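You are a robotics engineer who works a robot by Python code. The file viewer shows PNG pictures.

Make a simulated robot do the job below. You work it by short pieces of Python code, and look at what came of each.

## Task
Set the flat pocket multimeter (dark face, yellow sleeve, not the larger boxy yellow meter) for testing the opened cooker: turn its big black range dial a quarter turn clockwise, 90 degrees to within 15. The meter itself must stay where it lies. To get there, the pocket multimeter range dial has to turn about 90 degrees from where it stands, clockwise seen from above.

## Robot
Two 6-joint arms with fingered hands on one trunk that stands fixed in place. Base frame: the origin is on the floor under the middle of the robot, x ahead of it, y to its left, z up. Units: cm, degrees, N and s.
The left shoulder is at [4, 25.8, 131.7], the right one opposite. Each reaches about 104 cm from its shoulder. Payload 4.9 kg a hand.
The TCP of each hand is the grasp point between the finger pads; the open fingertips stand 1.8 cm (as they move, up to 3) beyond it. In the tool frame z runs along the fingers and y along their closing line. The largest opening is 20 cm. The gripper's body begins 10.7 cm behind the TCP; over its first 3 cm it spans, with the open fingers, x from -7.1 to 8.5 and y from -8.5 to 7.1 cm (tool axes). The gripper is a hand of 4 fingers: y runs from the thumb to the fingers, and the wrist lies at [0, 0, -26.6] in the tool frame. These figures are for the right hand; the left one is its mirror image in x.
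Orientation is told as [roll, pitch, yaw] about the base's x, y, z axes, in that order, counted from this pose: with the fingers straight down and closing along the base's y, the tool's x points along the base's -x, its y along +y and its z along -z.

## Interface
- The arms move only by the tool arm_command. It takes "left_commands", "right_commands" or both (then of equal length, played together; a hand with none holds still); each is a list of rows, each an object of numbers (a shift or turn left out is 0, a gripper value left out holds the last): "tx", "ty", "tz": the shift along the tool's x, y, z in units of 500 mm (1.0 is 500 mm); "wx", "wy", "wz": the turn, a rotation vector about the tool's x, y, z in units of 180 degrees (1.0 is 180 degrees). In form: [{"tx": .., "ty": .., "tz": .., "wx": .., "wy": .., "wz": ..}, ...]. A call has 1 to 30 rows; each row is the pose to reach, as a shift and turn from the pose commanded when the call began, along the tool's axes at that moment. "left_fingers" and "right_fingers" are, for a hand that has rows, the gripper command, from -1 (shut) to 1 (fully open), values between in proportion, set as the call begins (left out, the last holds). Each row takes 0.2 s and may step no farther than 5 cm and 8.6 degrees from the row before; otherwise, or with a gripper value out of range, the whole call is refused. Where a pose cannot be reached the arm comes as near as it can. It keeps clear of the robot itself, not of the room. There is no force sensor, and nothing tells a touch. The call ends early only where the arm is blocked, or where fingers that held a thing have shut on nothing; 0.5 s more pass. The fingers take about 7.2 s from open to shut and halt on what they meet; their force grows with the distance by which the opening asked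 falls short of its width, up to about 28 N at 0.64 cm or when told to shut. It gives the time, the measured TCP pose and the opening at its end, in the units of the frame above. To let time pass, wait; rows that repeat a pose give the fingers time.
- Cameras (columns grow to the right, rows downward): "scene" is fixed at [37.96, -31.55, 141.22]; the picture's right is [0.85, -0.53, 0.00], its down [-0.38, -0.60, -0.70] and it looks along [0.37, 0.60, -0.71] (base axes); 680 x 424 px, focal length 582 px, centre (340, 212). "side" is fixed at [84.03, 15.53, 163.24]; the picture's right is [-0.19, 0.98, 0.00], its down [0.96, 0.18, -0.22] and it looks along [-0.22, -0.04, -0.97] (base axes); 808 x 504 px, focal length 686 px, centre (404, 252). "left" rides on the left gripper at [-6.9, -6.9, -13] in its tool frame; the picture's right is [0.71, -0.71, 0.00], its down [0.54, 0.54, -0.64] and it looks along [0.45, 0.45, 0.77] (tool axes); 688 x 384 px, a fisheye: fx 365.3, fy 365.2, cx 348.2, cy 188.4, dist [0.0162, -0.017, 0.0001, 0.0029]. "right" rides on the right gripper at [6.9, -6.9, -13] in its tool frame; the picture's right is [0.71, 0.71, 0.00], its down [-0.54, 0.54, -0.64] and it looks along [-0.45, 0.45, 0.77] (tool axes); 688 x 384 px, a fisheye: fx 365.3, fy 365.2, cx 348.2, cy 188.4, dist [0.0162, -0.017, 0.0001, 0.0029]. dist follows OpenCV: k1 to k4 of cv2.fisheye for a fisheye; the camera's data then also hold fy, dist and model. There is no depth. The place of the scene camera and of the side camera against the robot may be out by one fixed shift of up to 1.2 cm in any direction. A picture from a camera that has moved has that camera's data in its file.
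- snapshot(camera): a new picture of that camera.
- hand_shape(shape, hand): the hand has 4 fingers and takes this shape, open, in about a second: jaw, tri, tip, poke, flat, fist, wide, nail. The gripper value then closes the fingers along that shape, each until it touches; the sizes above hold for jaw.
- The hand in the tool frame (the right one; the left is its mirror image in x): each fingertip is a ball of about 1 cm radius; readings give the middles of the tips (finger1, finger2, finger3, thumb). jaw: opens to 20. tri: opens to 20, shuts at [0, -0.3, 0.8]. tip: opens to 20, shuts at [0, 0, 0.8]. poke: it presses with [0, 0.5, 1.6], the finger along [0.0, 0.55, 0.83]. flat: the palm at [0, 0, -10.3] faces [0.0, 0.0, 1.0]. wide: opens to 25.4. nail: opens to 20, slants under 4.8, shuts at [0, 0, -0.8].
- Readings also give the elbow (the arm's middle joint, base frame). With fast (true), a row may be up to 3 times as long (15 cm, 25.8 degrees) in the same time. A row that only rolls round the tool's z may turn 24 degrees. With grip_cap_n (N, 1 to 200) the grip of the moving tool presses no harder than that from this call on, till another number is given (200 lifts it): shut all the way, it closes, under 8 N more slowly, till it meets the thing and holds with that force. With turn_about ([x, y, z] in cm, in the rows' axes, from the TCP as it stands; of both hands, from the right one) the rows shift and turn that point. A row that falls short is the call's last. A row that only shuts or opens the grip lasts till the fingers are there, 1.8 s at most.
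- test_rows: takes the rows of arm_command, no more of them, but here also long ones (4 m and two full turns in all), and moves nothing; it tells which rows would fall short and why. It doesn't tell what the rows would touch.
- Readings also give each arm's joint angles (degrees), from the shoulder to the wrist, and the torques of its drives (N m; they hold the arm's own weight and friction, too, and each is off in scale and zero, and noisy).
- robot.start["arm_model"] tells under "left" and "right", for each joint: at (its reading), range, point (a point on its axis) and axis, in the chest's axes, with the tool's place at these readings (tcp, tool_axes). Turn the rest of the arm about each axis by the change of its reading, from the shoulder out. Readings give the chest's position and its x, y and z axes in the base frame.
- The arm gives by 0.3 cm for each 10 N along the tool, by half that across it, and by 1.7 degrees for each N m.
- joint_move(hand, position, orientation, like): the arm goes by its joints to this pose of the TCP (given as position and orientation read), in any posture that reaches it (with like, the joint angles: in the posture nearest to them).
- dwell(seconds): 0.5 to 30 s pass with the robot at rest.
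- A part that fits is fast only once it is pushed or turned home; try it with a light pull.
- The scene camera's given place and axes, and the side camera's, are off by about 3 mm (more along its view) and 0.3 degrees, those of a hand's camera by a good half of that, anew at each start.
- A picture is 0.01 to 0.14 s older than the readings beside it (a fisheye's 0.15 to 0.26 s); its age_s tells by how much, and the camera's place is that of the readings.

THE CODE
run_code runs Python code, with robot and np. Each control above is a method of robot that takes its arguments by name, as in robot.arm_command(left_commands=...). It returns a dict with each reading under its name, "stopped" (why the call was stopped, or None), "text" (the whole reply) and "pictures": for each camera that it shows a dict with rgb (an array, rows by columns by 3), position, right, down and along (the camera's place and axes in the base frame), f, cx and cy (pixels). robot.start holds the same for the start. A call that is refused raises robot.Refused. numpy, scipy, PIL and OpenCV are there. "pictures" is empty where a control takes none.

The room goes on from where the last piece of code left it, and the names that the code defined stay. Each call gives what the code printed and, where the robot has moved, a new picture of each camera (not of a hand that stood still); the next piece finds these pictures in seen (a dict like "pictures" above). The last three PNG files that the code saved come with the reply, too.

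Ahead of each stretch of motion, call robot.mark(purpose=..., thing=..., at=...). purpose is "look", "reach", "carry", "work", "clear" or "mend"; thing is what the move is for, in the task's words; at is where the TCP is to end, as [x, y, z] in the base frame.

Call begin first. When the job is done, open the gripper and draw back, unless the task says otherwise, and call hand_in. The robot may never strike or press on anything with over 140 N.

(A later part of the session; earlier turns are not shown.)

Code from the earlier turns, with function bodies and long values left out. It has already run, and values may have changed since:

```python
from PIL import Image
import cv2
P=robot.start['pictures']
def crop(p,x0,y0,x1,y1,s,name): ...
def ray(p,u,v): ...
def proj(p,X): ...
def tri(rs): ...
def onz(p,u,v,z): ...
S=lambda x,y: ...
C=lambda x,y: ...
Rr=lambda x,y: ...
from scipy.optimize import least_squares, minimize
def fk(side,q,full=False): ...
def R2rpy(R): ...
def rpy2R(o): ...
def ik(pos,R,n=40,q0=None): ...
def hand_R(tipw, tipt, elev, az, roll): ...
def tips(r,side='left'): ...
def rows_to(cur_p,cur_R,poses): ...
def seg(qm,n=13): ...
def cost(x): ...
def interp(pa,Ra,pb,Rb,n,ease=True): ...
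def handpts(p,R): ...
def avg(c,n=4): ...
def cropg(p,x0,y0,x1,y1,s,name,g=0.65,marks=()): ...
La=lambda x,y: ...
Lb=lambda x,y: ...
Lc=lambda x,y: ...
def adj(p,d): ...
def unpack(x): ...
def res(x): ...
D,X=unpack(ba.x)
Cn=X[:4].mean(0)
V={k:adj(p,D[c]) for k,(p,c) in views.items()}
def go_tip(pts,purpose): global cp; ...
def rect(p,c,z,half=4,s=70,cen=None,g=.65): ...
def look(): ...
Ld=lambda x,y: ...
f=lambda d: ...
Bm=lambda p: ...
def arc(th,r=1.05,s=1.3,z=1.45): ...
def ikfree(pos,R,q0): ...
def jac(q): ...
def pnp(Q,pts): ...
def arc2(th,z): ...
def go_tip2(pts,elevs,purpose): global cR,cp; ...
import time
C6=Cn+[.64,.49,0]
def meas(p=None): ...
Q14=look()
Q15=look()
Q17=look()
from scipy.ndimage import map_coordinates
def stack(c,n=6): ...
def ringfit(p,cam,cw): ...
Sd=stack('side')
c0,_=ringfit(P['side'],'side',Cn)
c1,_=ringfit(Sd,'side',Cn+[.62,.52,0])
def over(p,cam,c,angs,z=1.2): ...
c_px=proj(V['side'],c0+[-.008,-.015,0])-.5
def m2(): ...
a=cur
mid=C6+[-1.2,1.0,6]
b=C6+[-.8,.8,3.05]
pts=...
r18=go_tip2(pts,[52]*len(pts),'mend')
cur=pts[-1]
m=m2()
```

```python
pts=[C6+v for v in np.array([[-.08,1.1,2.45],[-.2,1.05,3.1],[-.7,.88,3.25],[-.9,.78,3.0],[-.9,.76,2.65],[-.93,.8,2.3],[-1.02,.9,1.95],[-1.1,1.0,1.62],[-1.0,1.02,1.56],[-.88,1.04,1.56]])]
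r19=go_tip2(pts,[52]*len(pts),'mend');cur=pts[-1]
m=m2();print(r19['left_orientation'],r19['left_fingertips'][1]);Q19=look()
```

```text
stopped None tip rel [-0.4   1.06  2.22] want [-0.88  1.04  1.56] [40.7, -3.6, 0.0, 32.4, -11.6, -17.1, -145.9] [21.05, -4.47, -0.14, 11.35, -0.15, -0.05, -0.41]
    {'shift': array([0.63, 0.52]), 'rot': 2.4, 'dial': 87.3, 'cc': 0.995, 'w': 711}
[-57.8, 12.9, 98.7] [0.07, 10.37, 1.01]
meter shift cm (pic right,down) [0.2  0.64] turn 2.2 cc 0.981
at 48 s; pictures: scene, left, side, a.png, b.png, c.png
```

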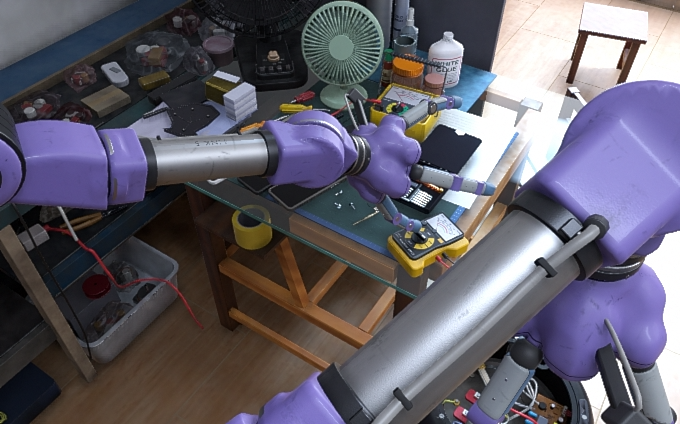

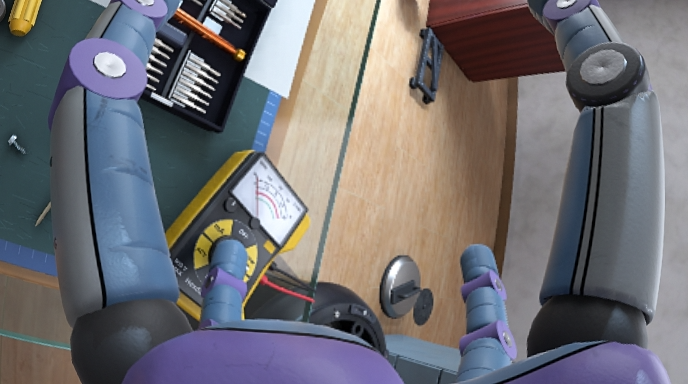

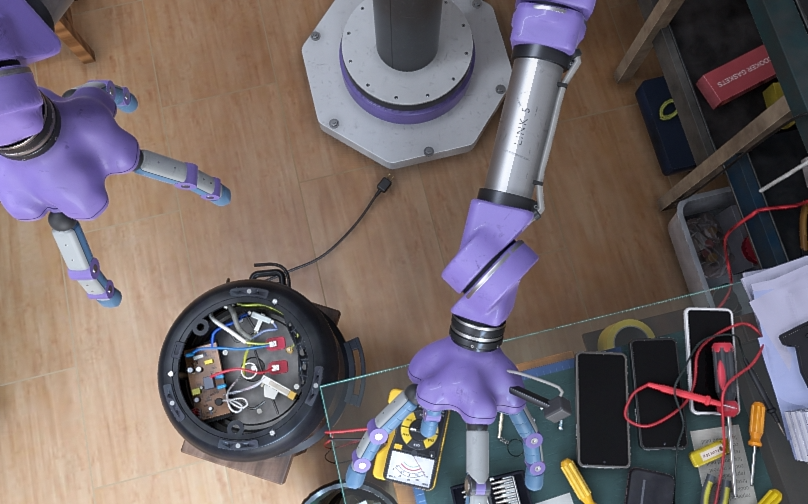

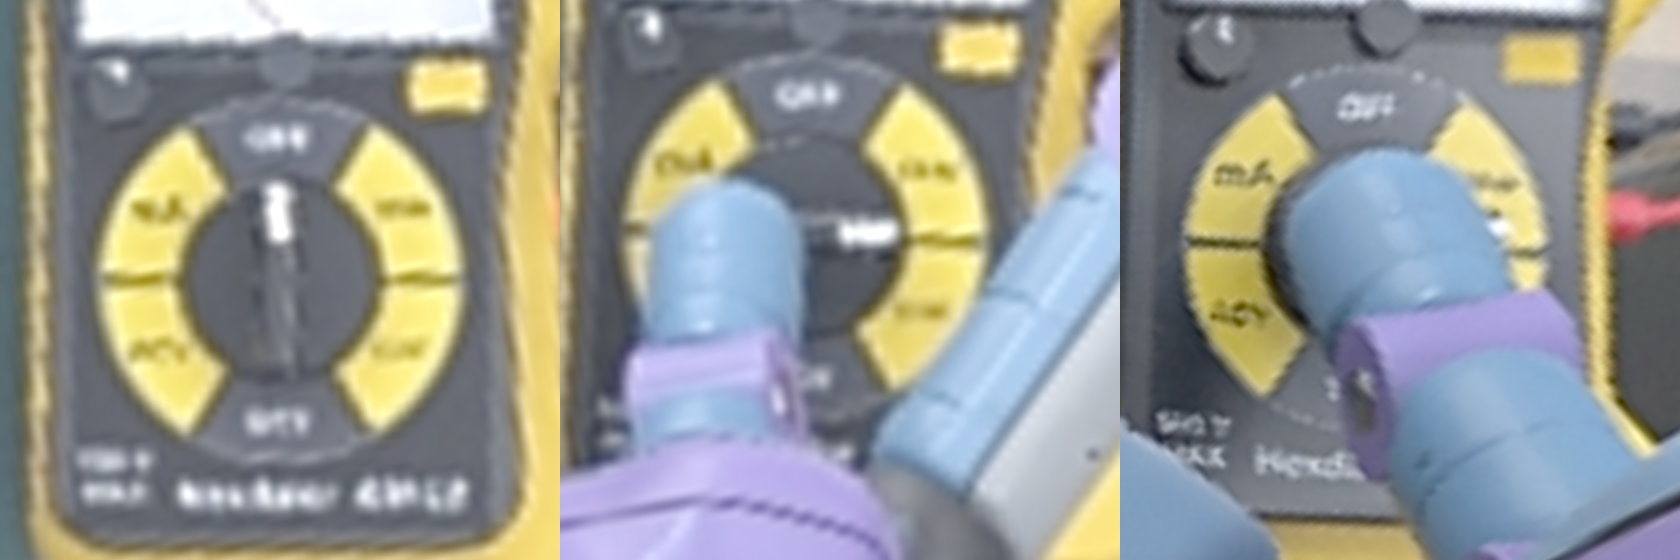

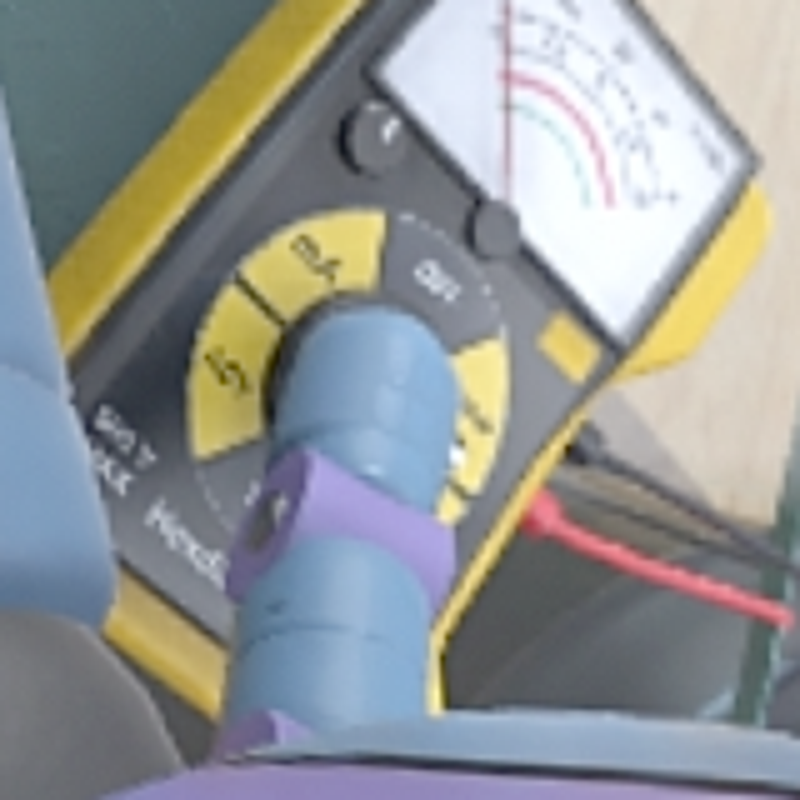

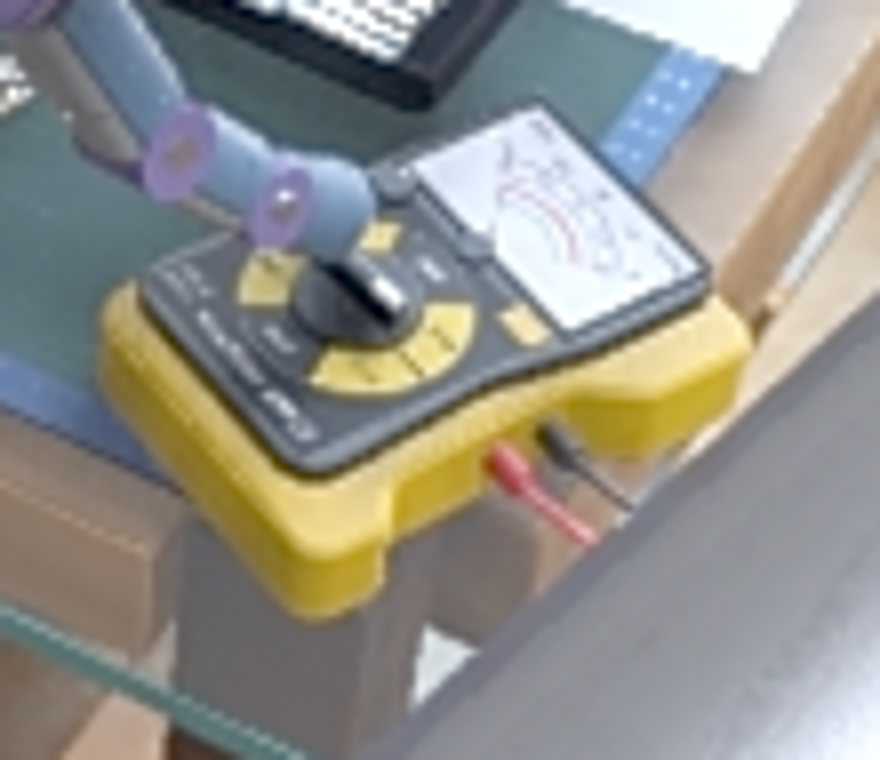

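```python
cur=cur+[.16,.03,.06];r20=go_tip2([cur],[52],'work');m=m2();print(r20['left_orientation'],r20['left_fingertips'][1])
while (cur-C6)[2]<2.3 and 84<m['dial']<97:
    cur=cur+[.11+np.clip(.025*(90.5-m['dial']),-.1,.1),0,.18]
    r20=go_tip2([cur],[52],'work');m=m2();print(r20['left_orientation'],r20['left_fingertips'][1])
Q20=look()
```

```text
stopped None tip rel [-0.66  1.11  2.28] want [-0.72  1.07  1.62] [41.3, -3.5, 0.0, 32.0, -10.7, -17.5, -146.7] [16.61, -4.96, 0.17, 7.24, 0.1, -0.95, -0.31]
    {'shift': array([0.63, 0.5 ]), 'rot': 2.4, 'dial': 80.2, 'cc': 0.995, 'w': 1100}
[-57.8, 12.8, 98.6] [-0.05, 10.94, 0.77]
meter shift cm (pic right,down) [0.2  0.64] turn 2.08 cc 0.968
at 48 s; pictures: scene, side, a.png, b.png, c.png
```

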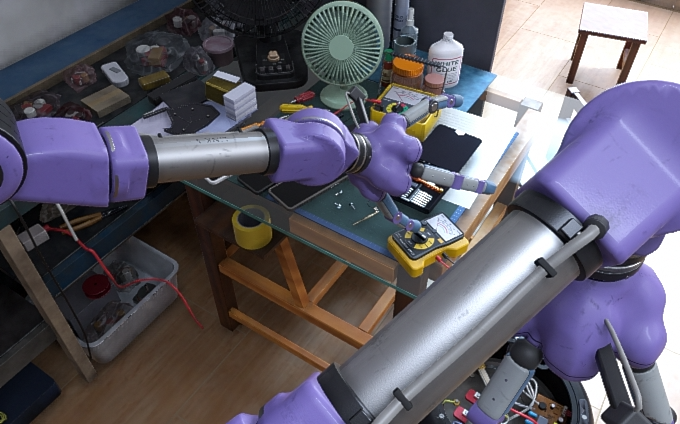

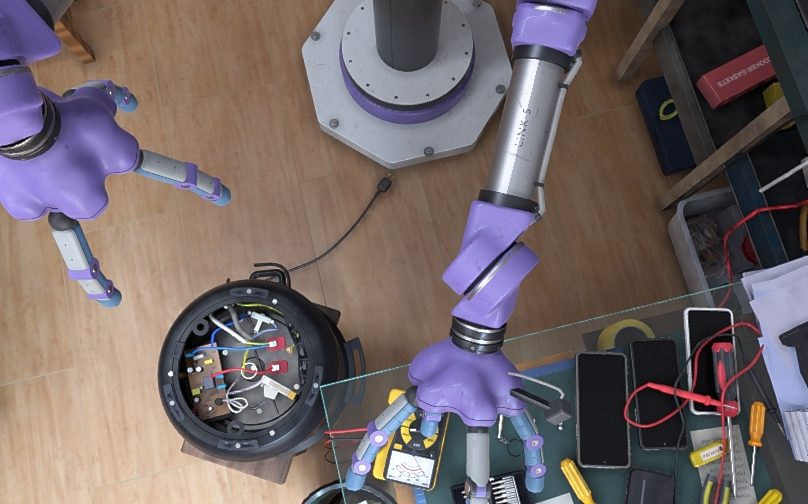

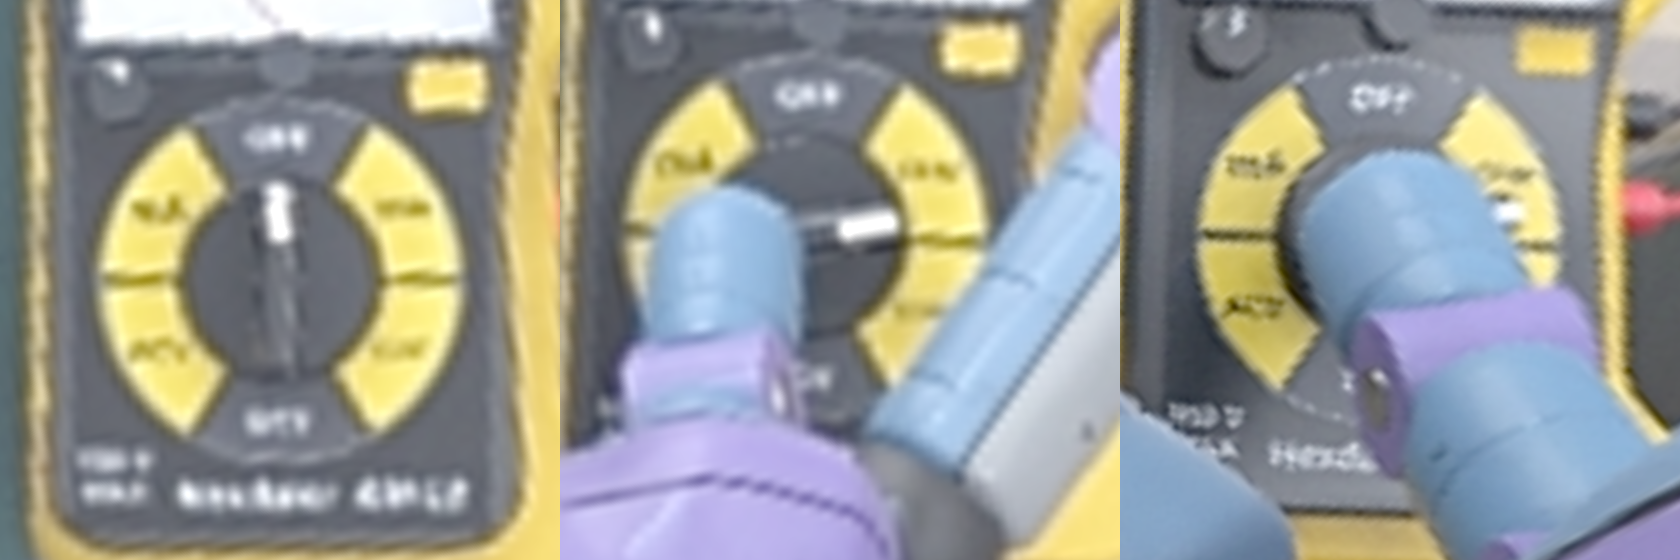

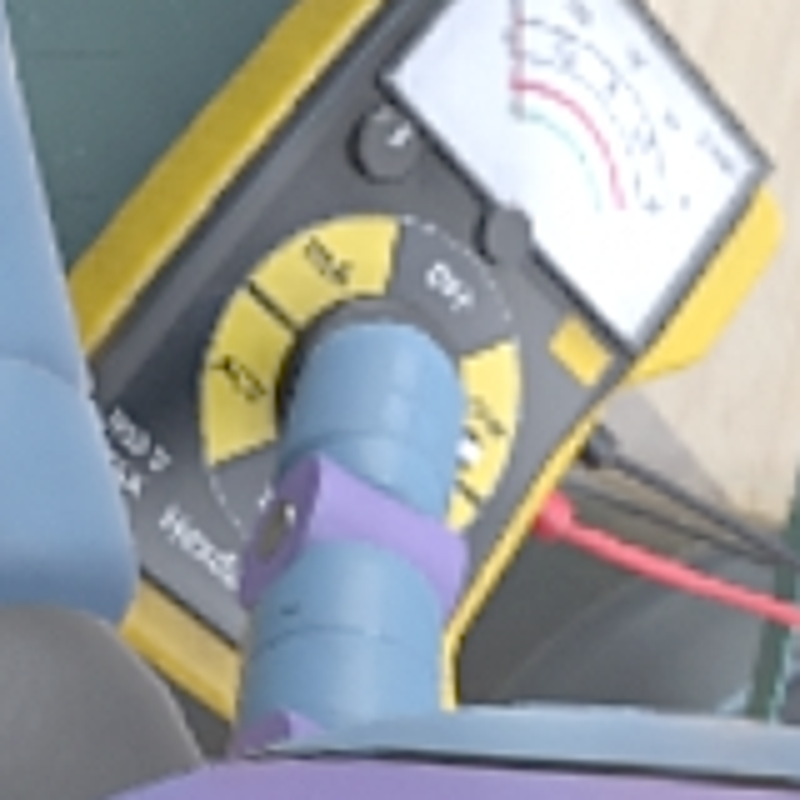

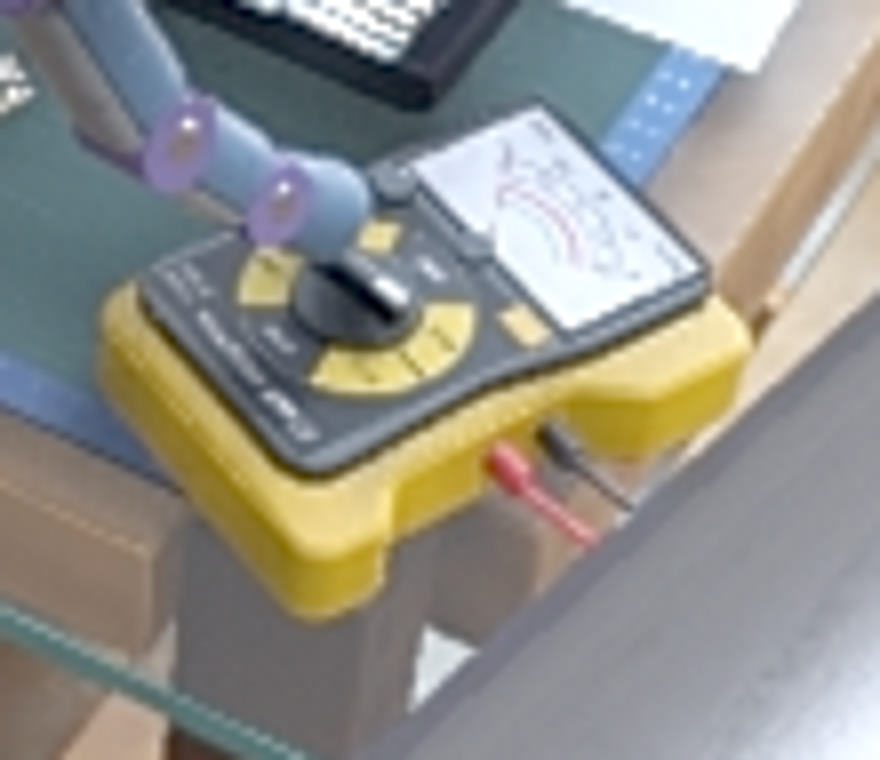

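```python
for k in range(9):
    e=90.5-m['dial'];dz=.15 if abs(e)<4 else .07
    cur=cur+[.7*dz+np.clip(.022*e,-.12,.2),0,dz]
    r21=go_tip2([cur],[52],'work');m=m2();print(r21['left_orientation'],r21['left_fingertips'][1])
    if not 76<m['dial']<99 or (cur-C6)[2]>2.25: break
Q21=look()
```

```text
stopped None tip rel [-0.48  1.26  2.23] want [-0.47  1.07  1.69] [42.2, -3.5, 0.0, 30.7, -10.7, -17.2, -146.7] [15.67, -5.09, -0.44, 8.27, 0.18, -0.76, -0.33]
    {'shift': array([0.63, 0.5 ]), 'rot': 2.4, 'dial': 82.4, 'cc': 0.995, 'w': 803}
[-57.6, 12.7, 98.6] [-0.1, 11.11, 0.76]
stopped None tip rel [-0.18  1.24  2.23] want [-0.24  1.07  1.76] [43.2, -3.5, 0.0, 29.1, -11.3, -16.7, -146.4] [17.5, -5.48, 0.22, 7.34, 0.09, -0.68, -0.11]
    {'shift': array([0.63, 0.49]), 'rot': 2.4, 'dial': 89.1, 'cc': 0.995, 'w': 875}
[-57.4, 12.8, 98.5] [-0.1, 11.11, 0.76]
stopped None tip rel [-0.05  0.99  2.33] want [-0.11  1.07  1.91] [43.9, -3.4, 0.0, 27.9, -12.1, -16.0, -145.9] [18.55, -5.0, -0.12, 9.74, 0.01, -0.43, -0.18]
    {'shift': array([0.63, 0.47]), 'rot': 2.3, 'dial': 93.7, 'cc': 0.995, 'w': 925}
[-57.6, 12.7, 98.6] [0.11, 11.15, 0.65]
stopped None tip rel [-0.18  1.07  2.33] want [-0.07  1.07  2.06] [43.4, -3.4, 0.0, 28.6, -12.2, -16.2, -145.6] [21.66, -4.81, 0.24, 10.26, -0.2, -0.15, -0.24]
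    {'shift': array([0.63, 0.47]), 'rot': 2.3, 'dial': 94.3, 'cc': 0.995, 'w': 951}
[-57.7, 12.8, 98.6] [-0.02, 11.19, 0.58]
stopped None tip rel [-0.05  1.03  2.24] want [-0.05  1.07  2.21] [43.0, -3.5, 0.0, 29.3, -12.4, -16.3, -145.4] [21.99, -4.84, 0.24, 11.53, 0.0, -0.1, -0.31]
    {'shift': array([0.63, 0.47]), 'rot': 2.3, 'dial': 93.7, 'cc': 0.995, 'w': 928}
[-57.8, 12.7, 98.7] [0.06, 11.04, 0.81]
stopped None tip rel [-0.19  1.09  2.2 ] want [-0.02  1.07  2.36] [42.8, -3.5, 0.0, 29.7, -12.3, -16.5, -145.5] [23.27, -4.47, 0.39, 13.17, -0.23, 0.29, -0.26]
    {'shift': array([0.63, 0.47]), 'rot': 2.4, 'dial': 91.3, 'cc': 0.995, 'w': 960}
[-57.8, 12.7, 98.7] [-0.02, 11.14, 0.73]
meter shift cm (pic right,down) [0.16 0.65] turn 1.39 cc 0.93
at 53 s; pictures: scene, left, side, a.png, b.png, c.png
```

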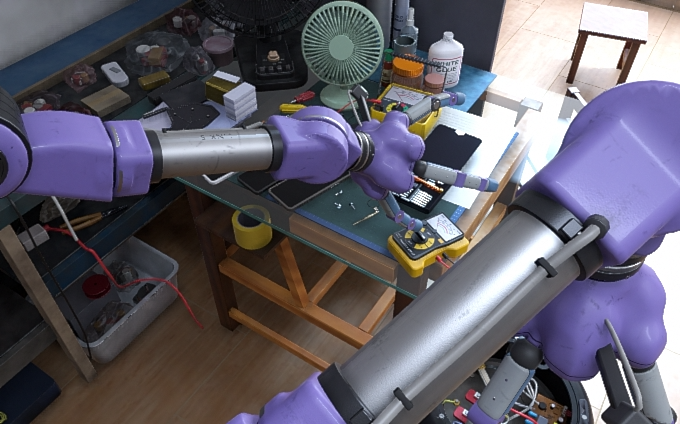

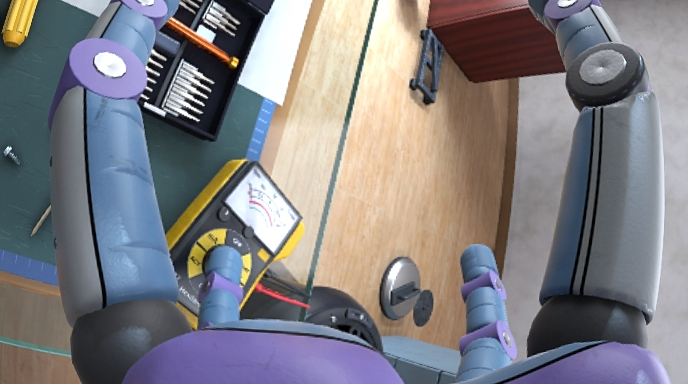

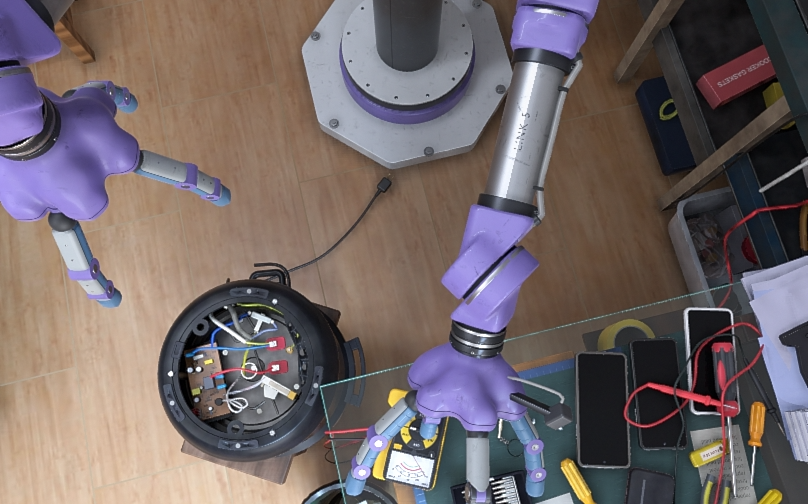

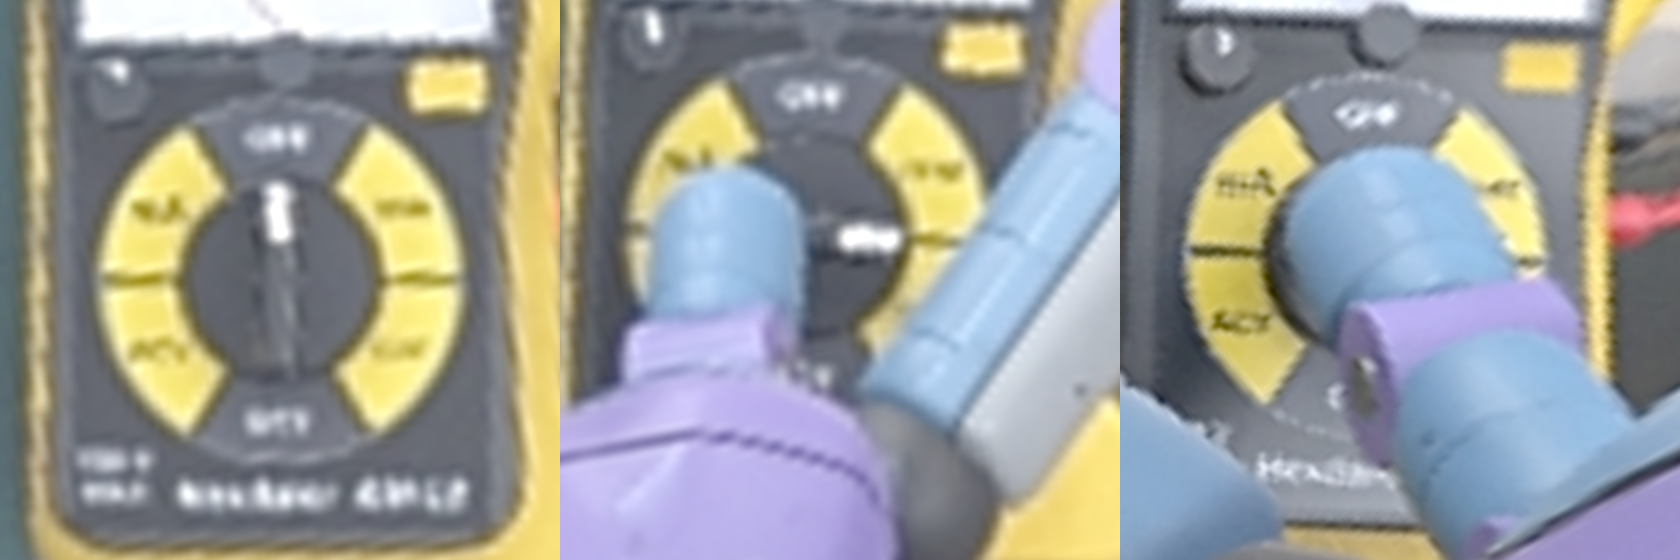

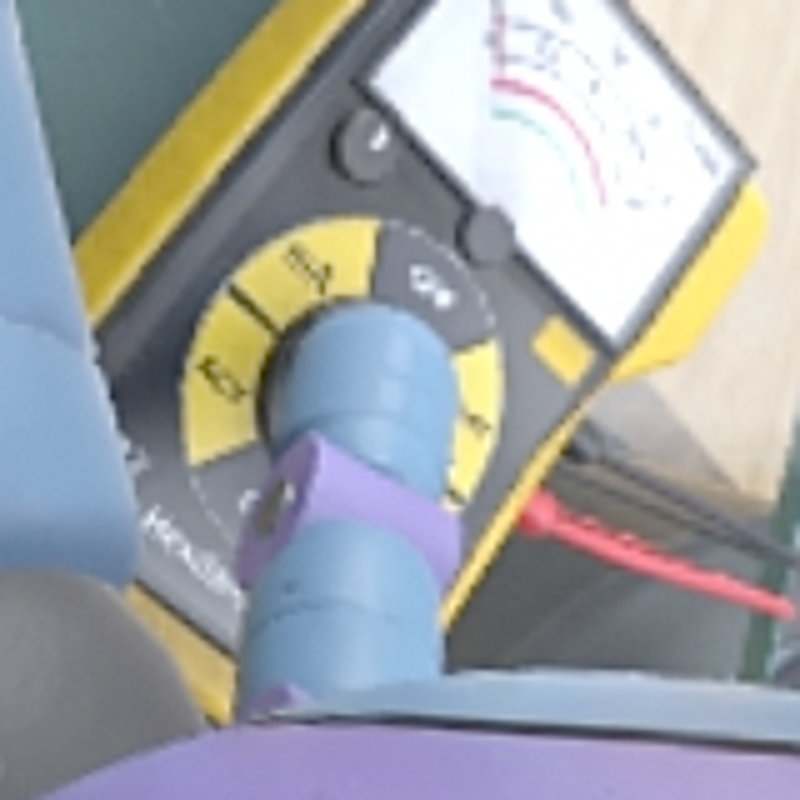

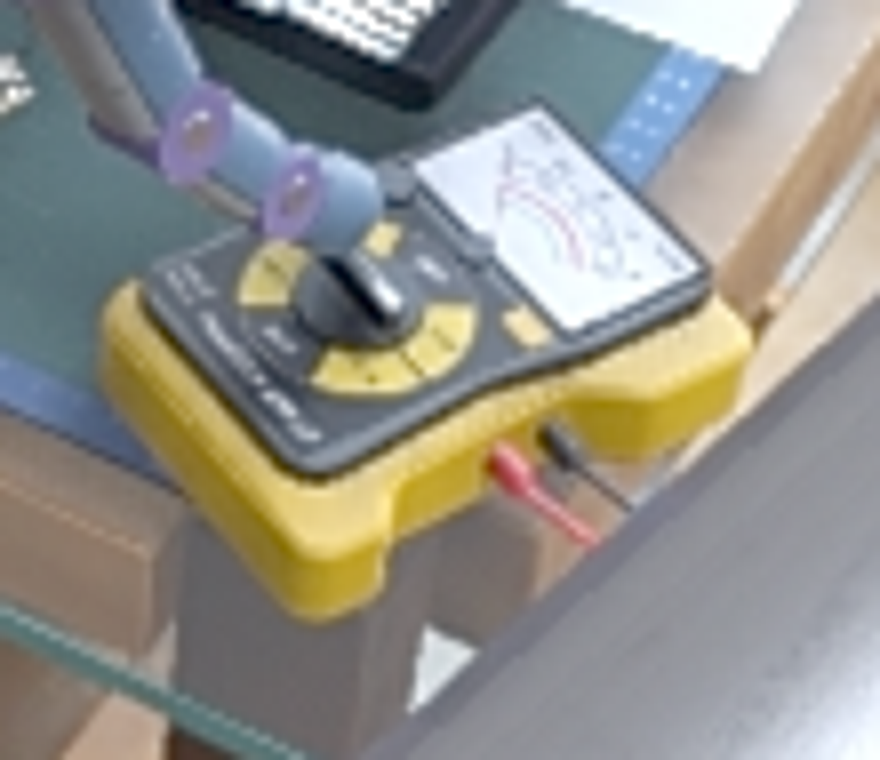

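```python
for k in range(7):
    e=91-m['dial'];dz=.13
    cur=cur+[.085+np.clip(.022*e,-.1,.12),.02,dz]
    r22=go_tip2([cur],[52],'clear');m=m2();print(r22['left_orientation'],r22['left_fingertips'][1])
    if not 80<m['dial']<101 or (cur-C6)[2]>3.05: break
Q22=look()
```

```text
stopped None tip rel [-0.19  1.01  2.36] want [0.06 1.09 2.49] [42.9, -3.5, 0.0, 29.4, -12.6, -16.2, -145.1] [24.63, -2.44, -0.13, 13.69, -0.13, 0.36, -0.42]
    {'shift': array([0.63, 0.47]), 'rot': 2.3, 'dial': 93.2, 'cc': 0.995, 'w': 904}
[-58.0, 12.9, 98.8] [0.06, 11.16, 0.71]
stopped None tip rel [-0.24  1.07  2.31] want [0.1  1.11 2.62] [42.8, -3.5, 0.0, 29.7, -12.5, -16.4, -145.2] [26.83, -2.95, 0.36, 15.64, -0.4, 0.77, -0.38]
    {'shift': array([0.63, 0.46]), 'rot': 2.3, 'dial': 93.5, 'cc': 0.995, 'w': 860}
[-58.0, 12.9, 98.8] [-0.02, 11.22, 0.71]
stopped None tip rel [-0.08  1.14  2.38] want [0.13 1.13 2.75] [42.5, -3.5, 0.0, 30.2, -12.5, -16.5, -145.3] [27.5, -3.2, 0.08, 16.25, -0.21, 0.94, -0.36]
    {'shift': array([0.63, 0.46]), 'rot': 2.3, 'dial': 93.5, 'cc': 0.995, 'w': 863}
[-58.1, 12.8, 98.7] [0.01, 11.08, 0.72]
stopped None tip rel [0.1  1.11 2.73] want [0.16 1.15 2.88] [42.3, -3.5, 0.0, 31.0, -11.8, -17.0, -145.7] [27.45, -2.91, -0.31, 15.4, -0.2, 0.94, -0.43]
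    {'shift': array([0.63, 0.46]), 'rot': 2.3, 'dial': 93.5, 'cc': 0.995, 'w': 876}
[-58.1, 12.8, 98.7] [0.06, 10.95, 0.79]
stopped None tip rel [0.08 1.21 2.79] want [0.19 1.17 3.01] [42.1, -3.5, 0.0, 31.4, -11.5, -17.3, -145.9] [27.23, -3.04, -0.34, 16.22, -0.3, 1.05, -0.34]
    {'shift': array([0.63, 0.46]), 'rot': 2.3, 'dial': 93.4, 'cc': 0.995, 'w': 883}
[-58.1, 12.8, 98.7] [0.06, 10.95, 0.79]
stopped None tip rel [0.09 1.27 2.84] want [0.22 1.19 3.14] [42.1, -3.4, 0.0, 31.5, -11.1, -17.5, -146.2] [28.43, -2.71, -0.03, 15.85, -0.19, 0.89, -0.43]
    {'shift': array([0.63, 0.46]), 'rot': 2.3, 'dial': 93.4, 'cc': 0.995, 'w': 886}
[-58.1, 12.8, 98.7] [0.06, 10.95, 0.79]
meter shift cm (pic right,down) [0.16 0.65] turn 1.32 cc 0.914
at 56 s; pictures: scene, left, side, a.png, b.png, c.png
```

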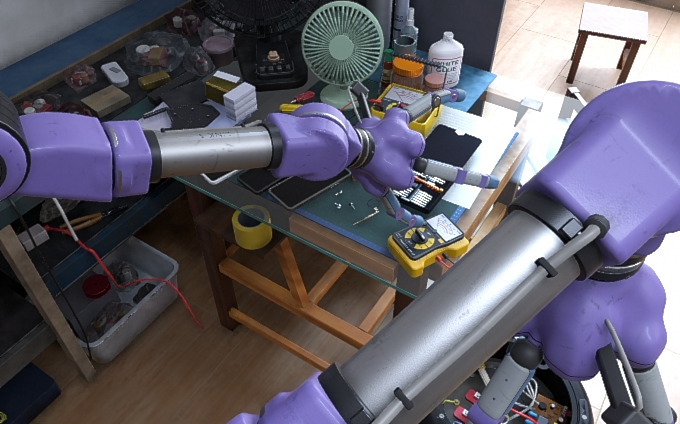

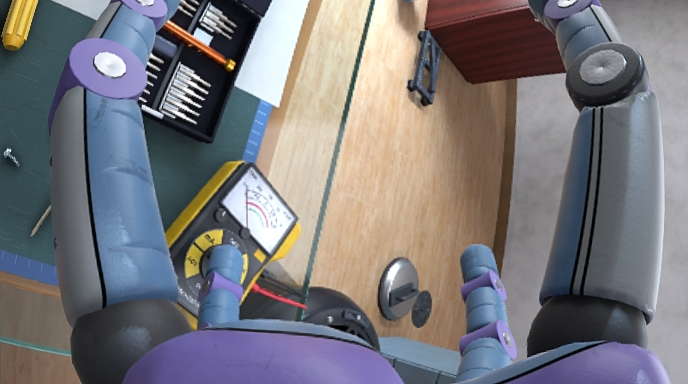

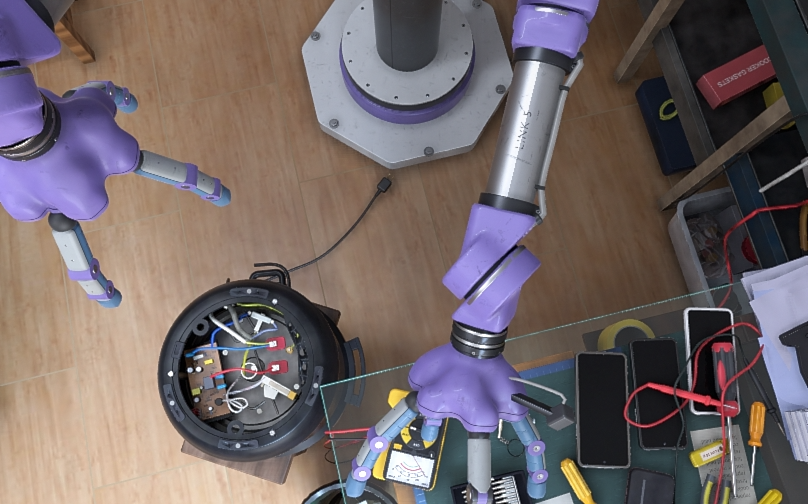

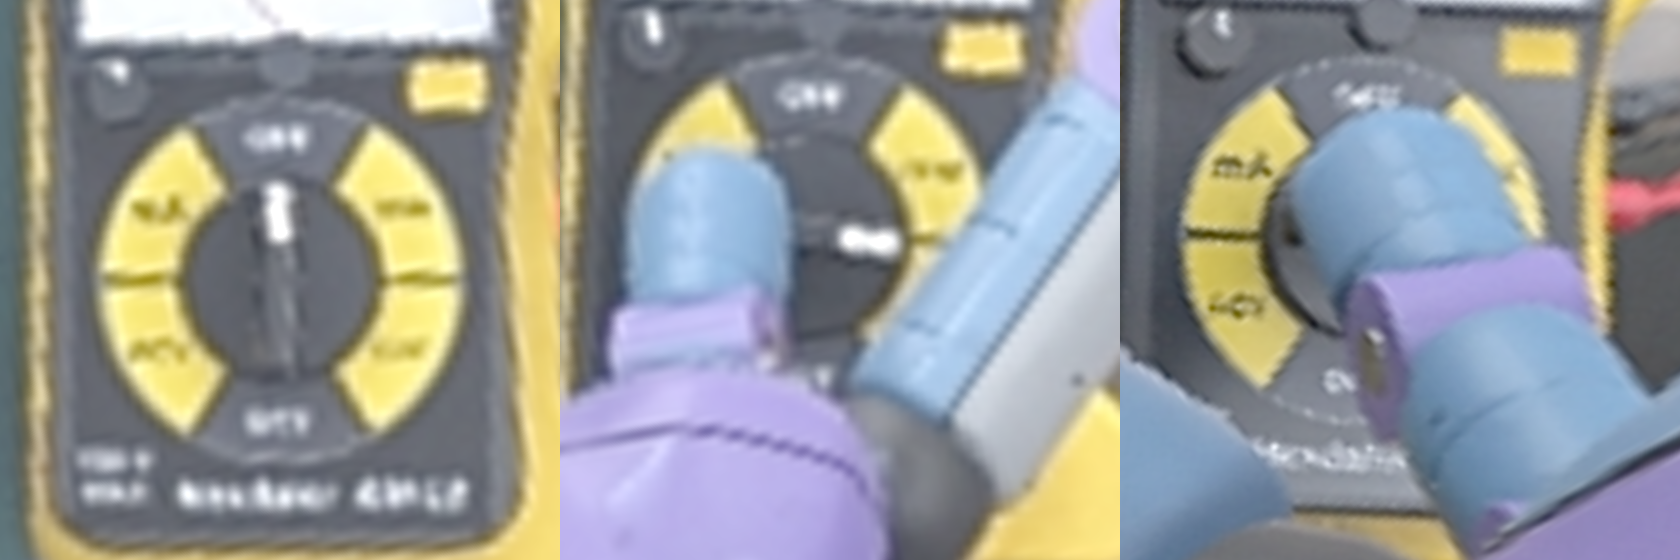

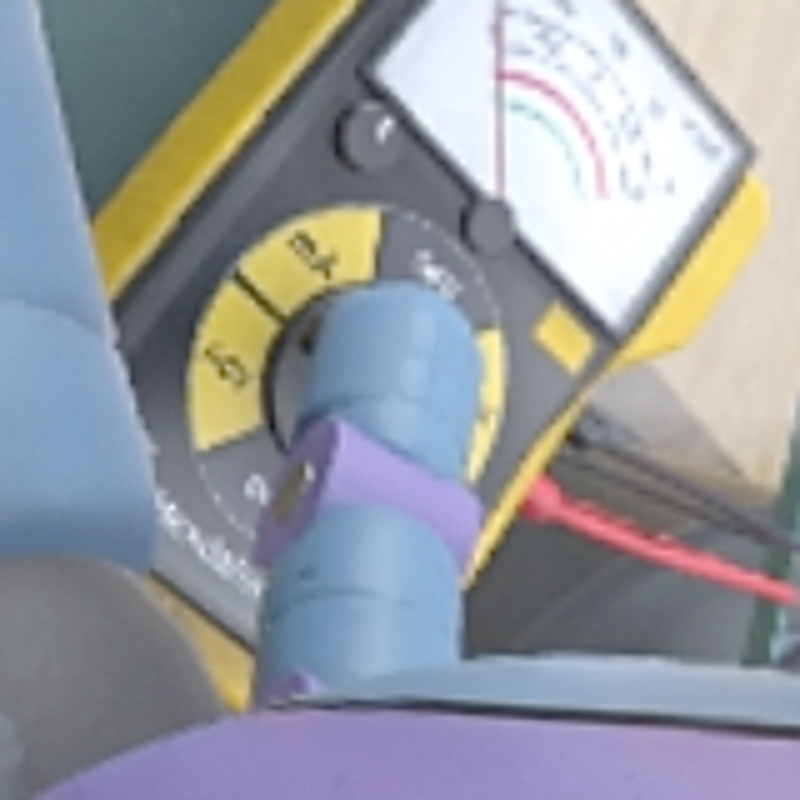

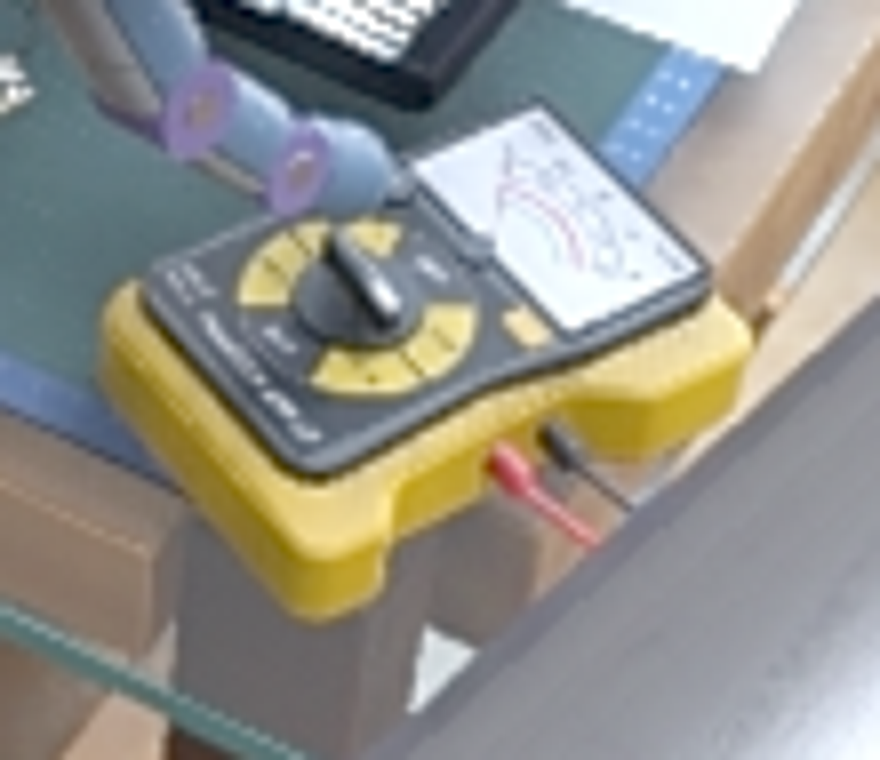

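```python
a=cur;mid=cur+[-.5,.5,4.5];b=cur+[-12,6,13]
pts=[(1-u)**2*a+2*u*(1-u)*mid+u*u*b for u in [.1,.25,.42,.58,.73,.86,.95,1]]
r23=go_tip2(pts,[52]*len(pts),'clear');cur=b
m2();robot.dwell(seconds=3);m2()
Q23=look()
c1,_=ringfit(Q23['side'],'side',Cn+[.63,.46,0])
Image.fromarray(np.hstack([over(P['side'],'side',c0,[0]),over(Q23['side'],'side',c1,[92.3]),over(Q23['scene'],'scene',c1,[92.3]),over(Q23['left'],'left',c1,[92.3])])).save('b.png')
```

```text
stopped None tip rel [-11.73   7.22  15.84] want [-11.78   7.19  16.14] [16.4, 2.4, 0.0, 90.1, 16.2, -55.5, -149.2] [20.56, -0.41, -0.42, 16.27, -0.24, 1.14, -0.38]
    {'shift': array([0.63, 0.47]), 'rot': 2.4, 'dial': 93.5, 'cc': 0.996, 'w': 983}
    {'shift': array([0.63, 0.47]), 'rot': 2.4, 'dial': 93.5, 'cc': 0.996, 'w': 985}
meter shift cm (pic right,down) [0.15 0.62] turn 2.34 cc 0.996
at 61 s; pictures: scene, left, side, a.png, c.png, b.png
```

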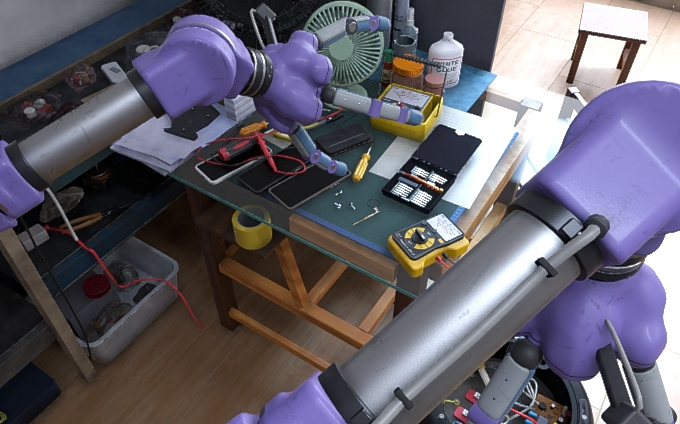

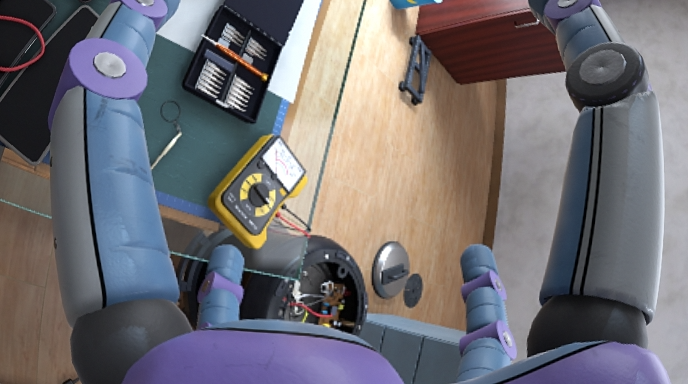

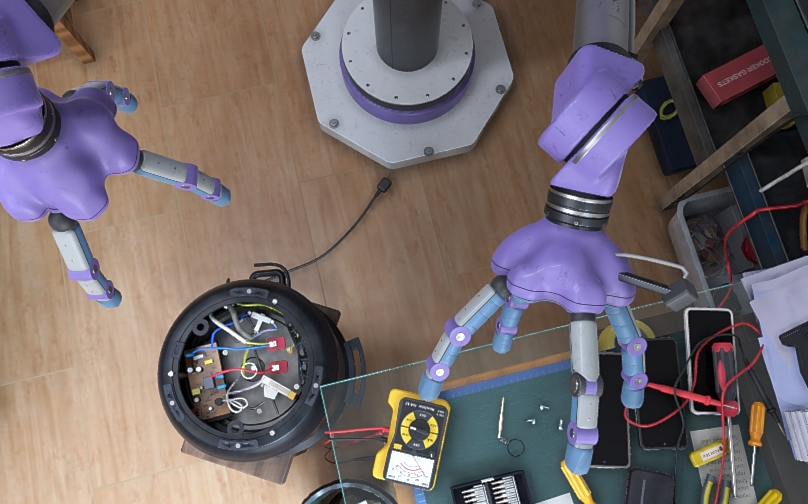

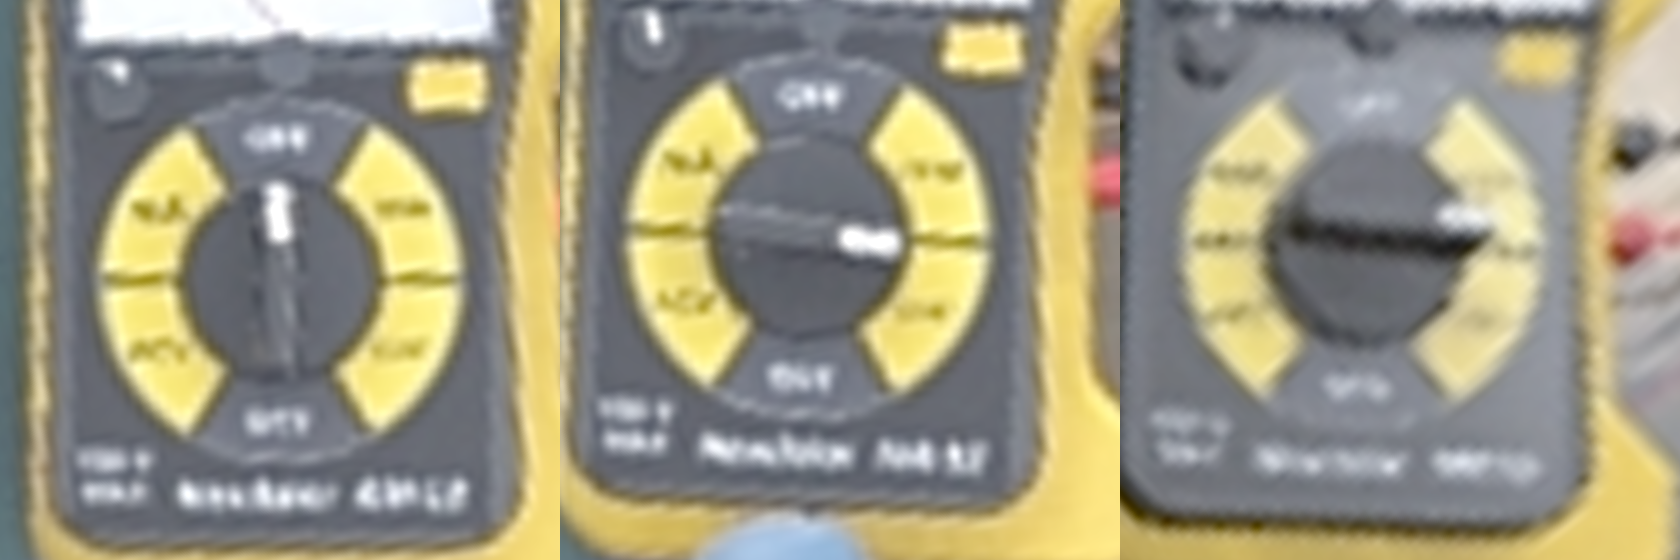

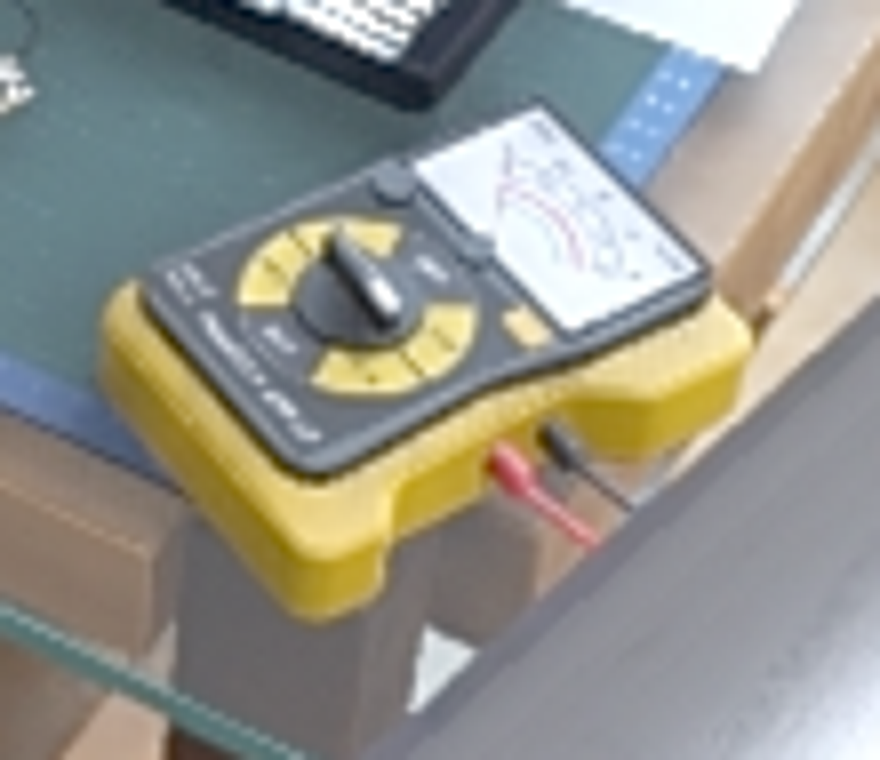

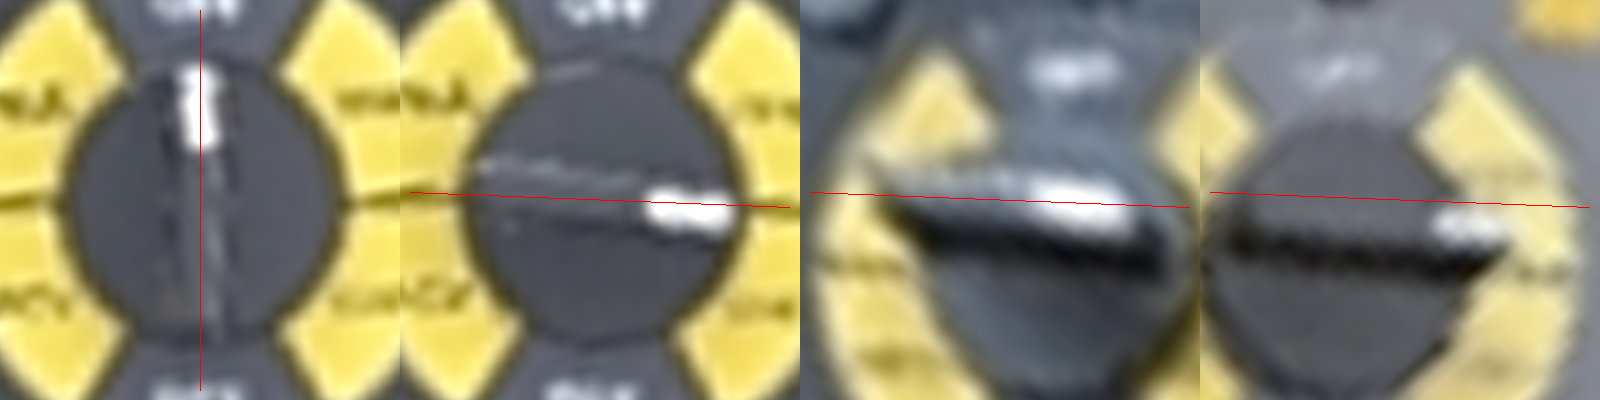

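Request:
hand_in()

```text
Handed in.
```

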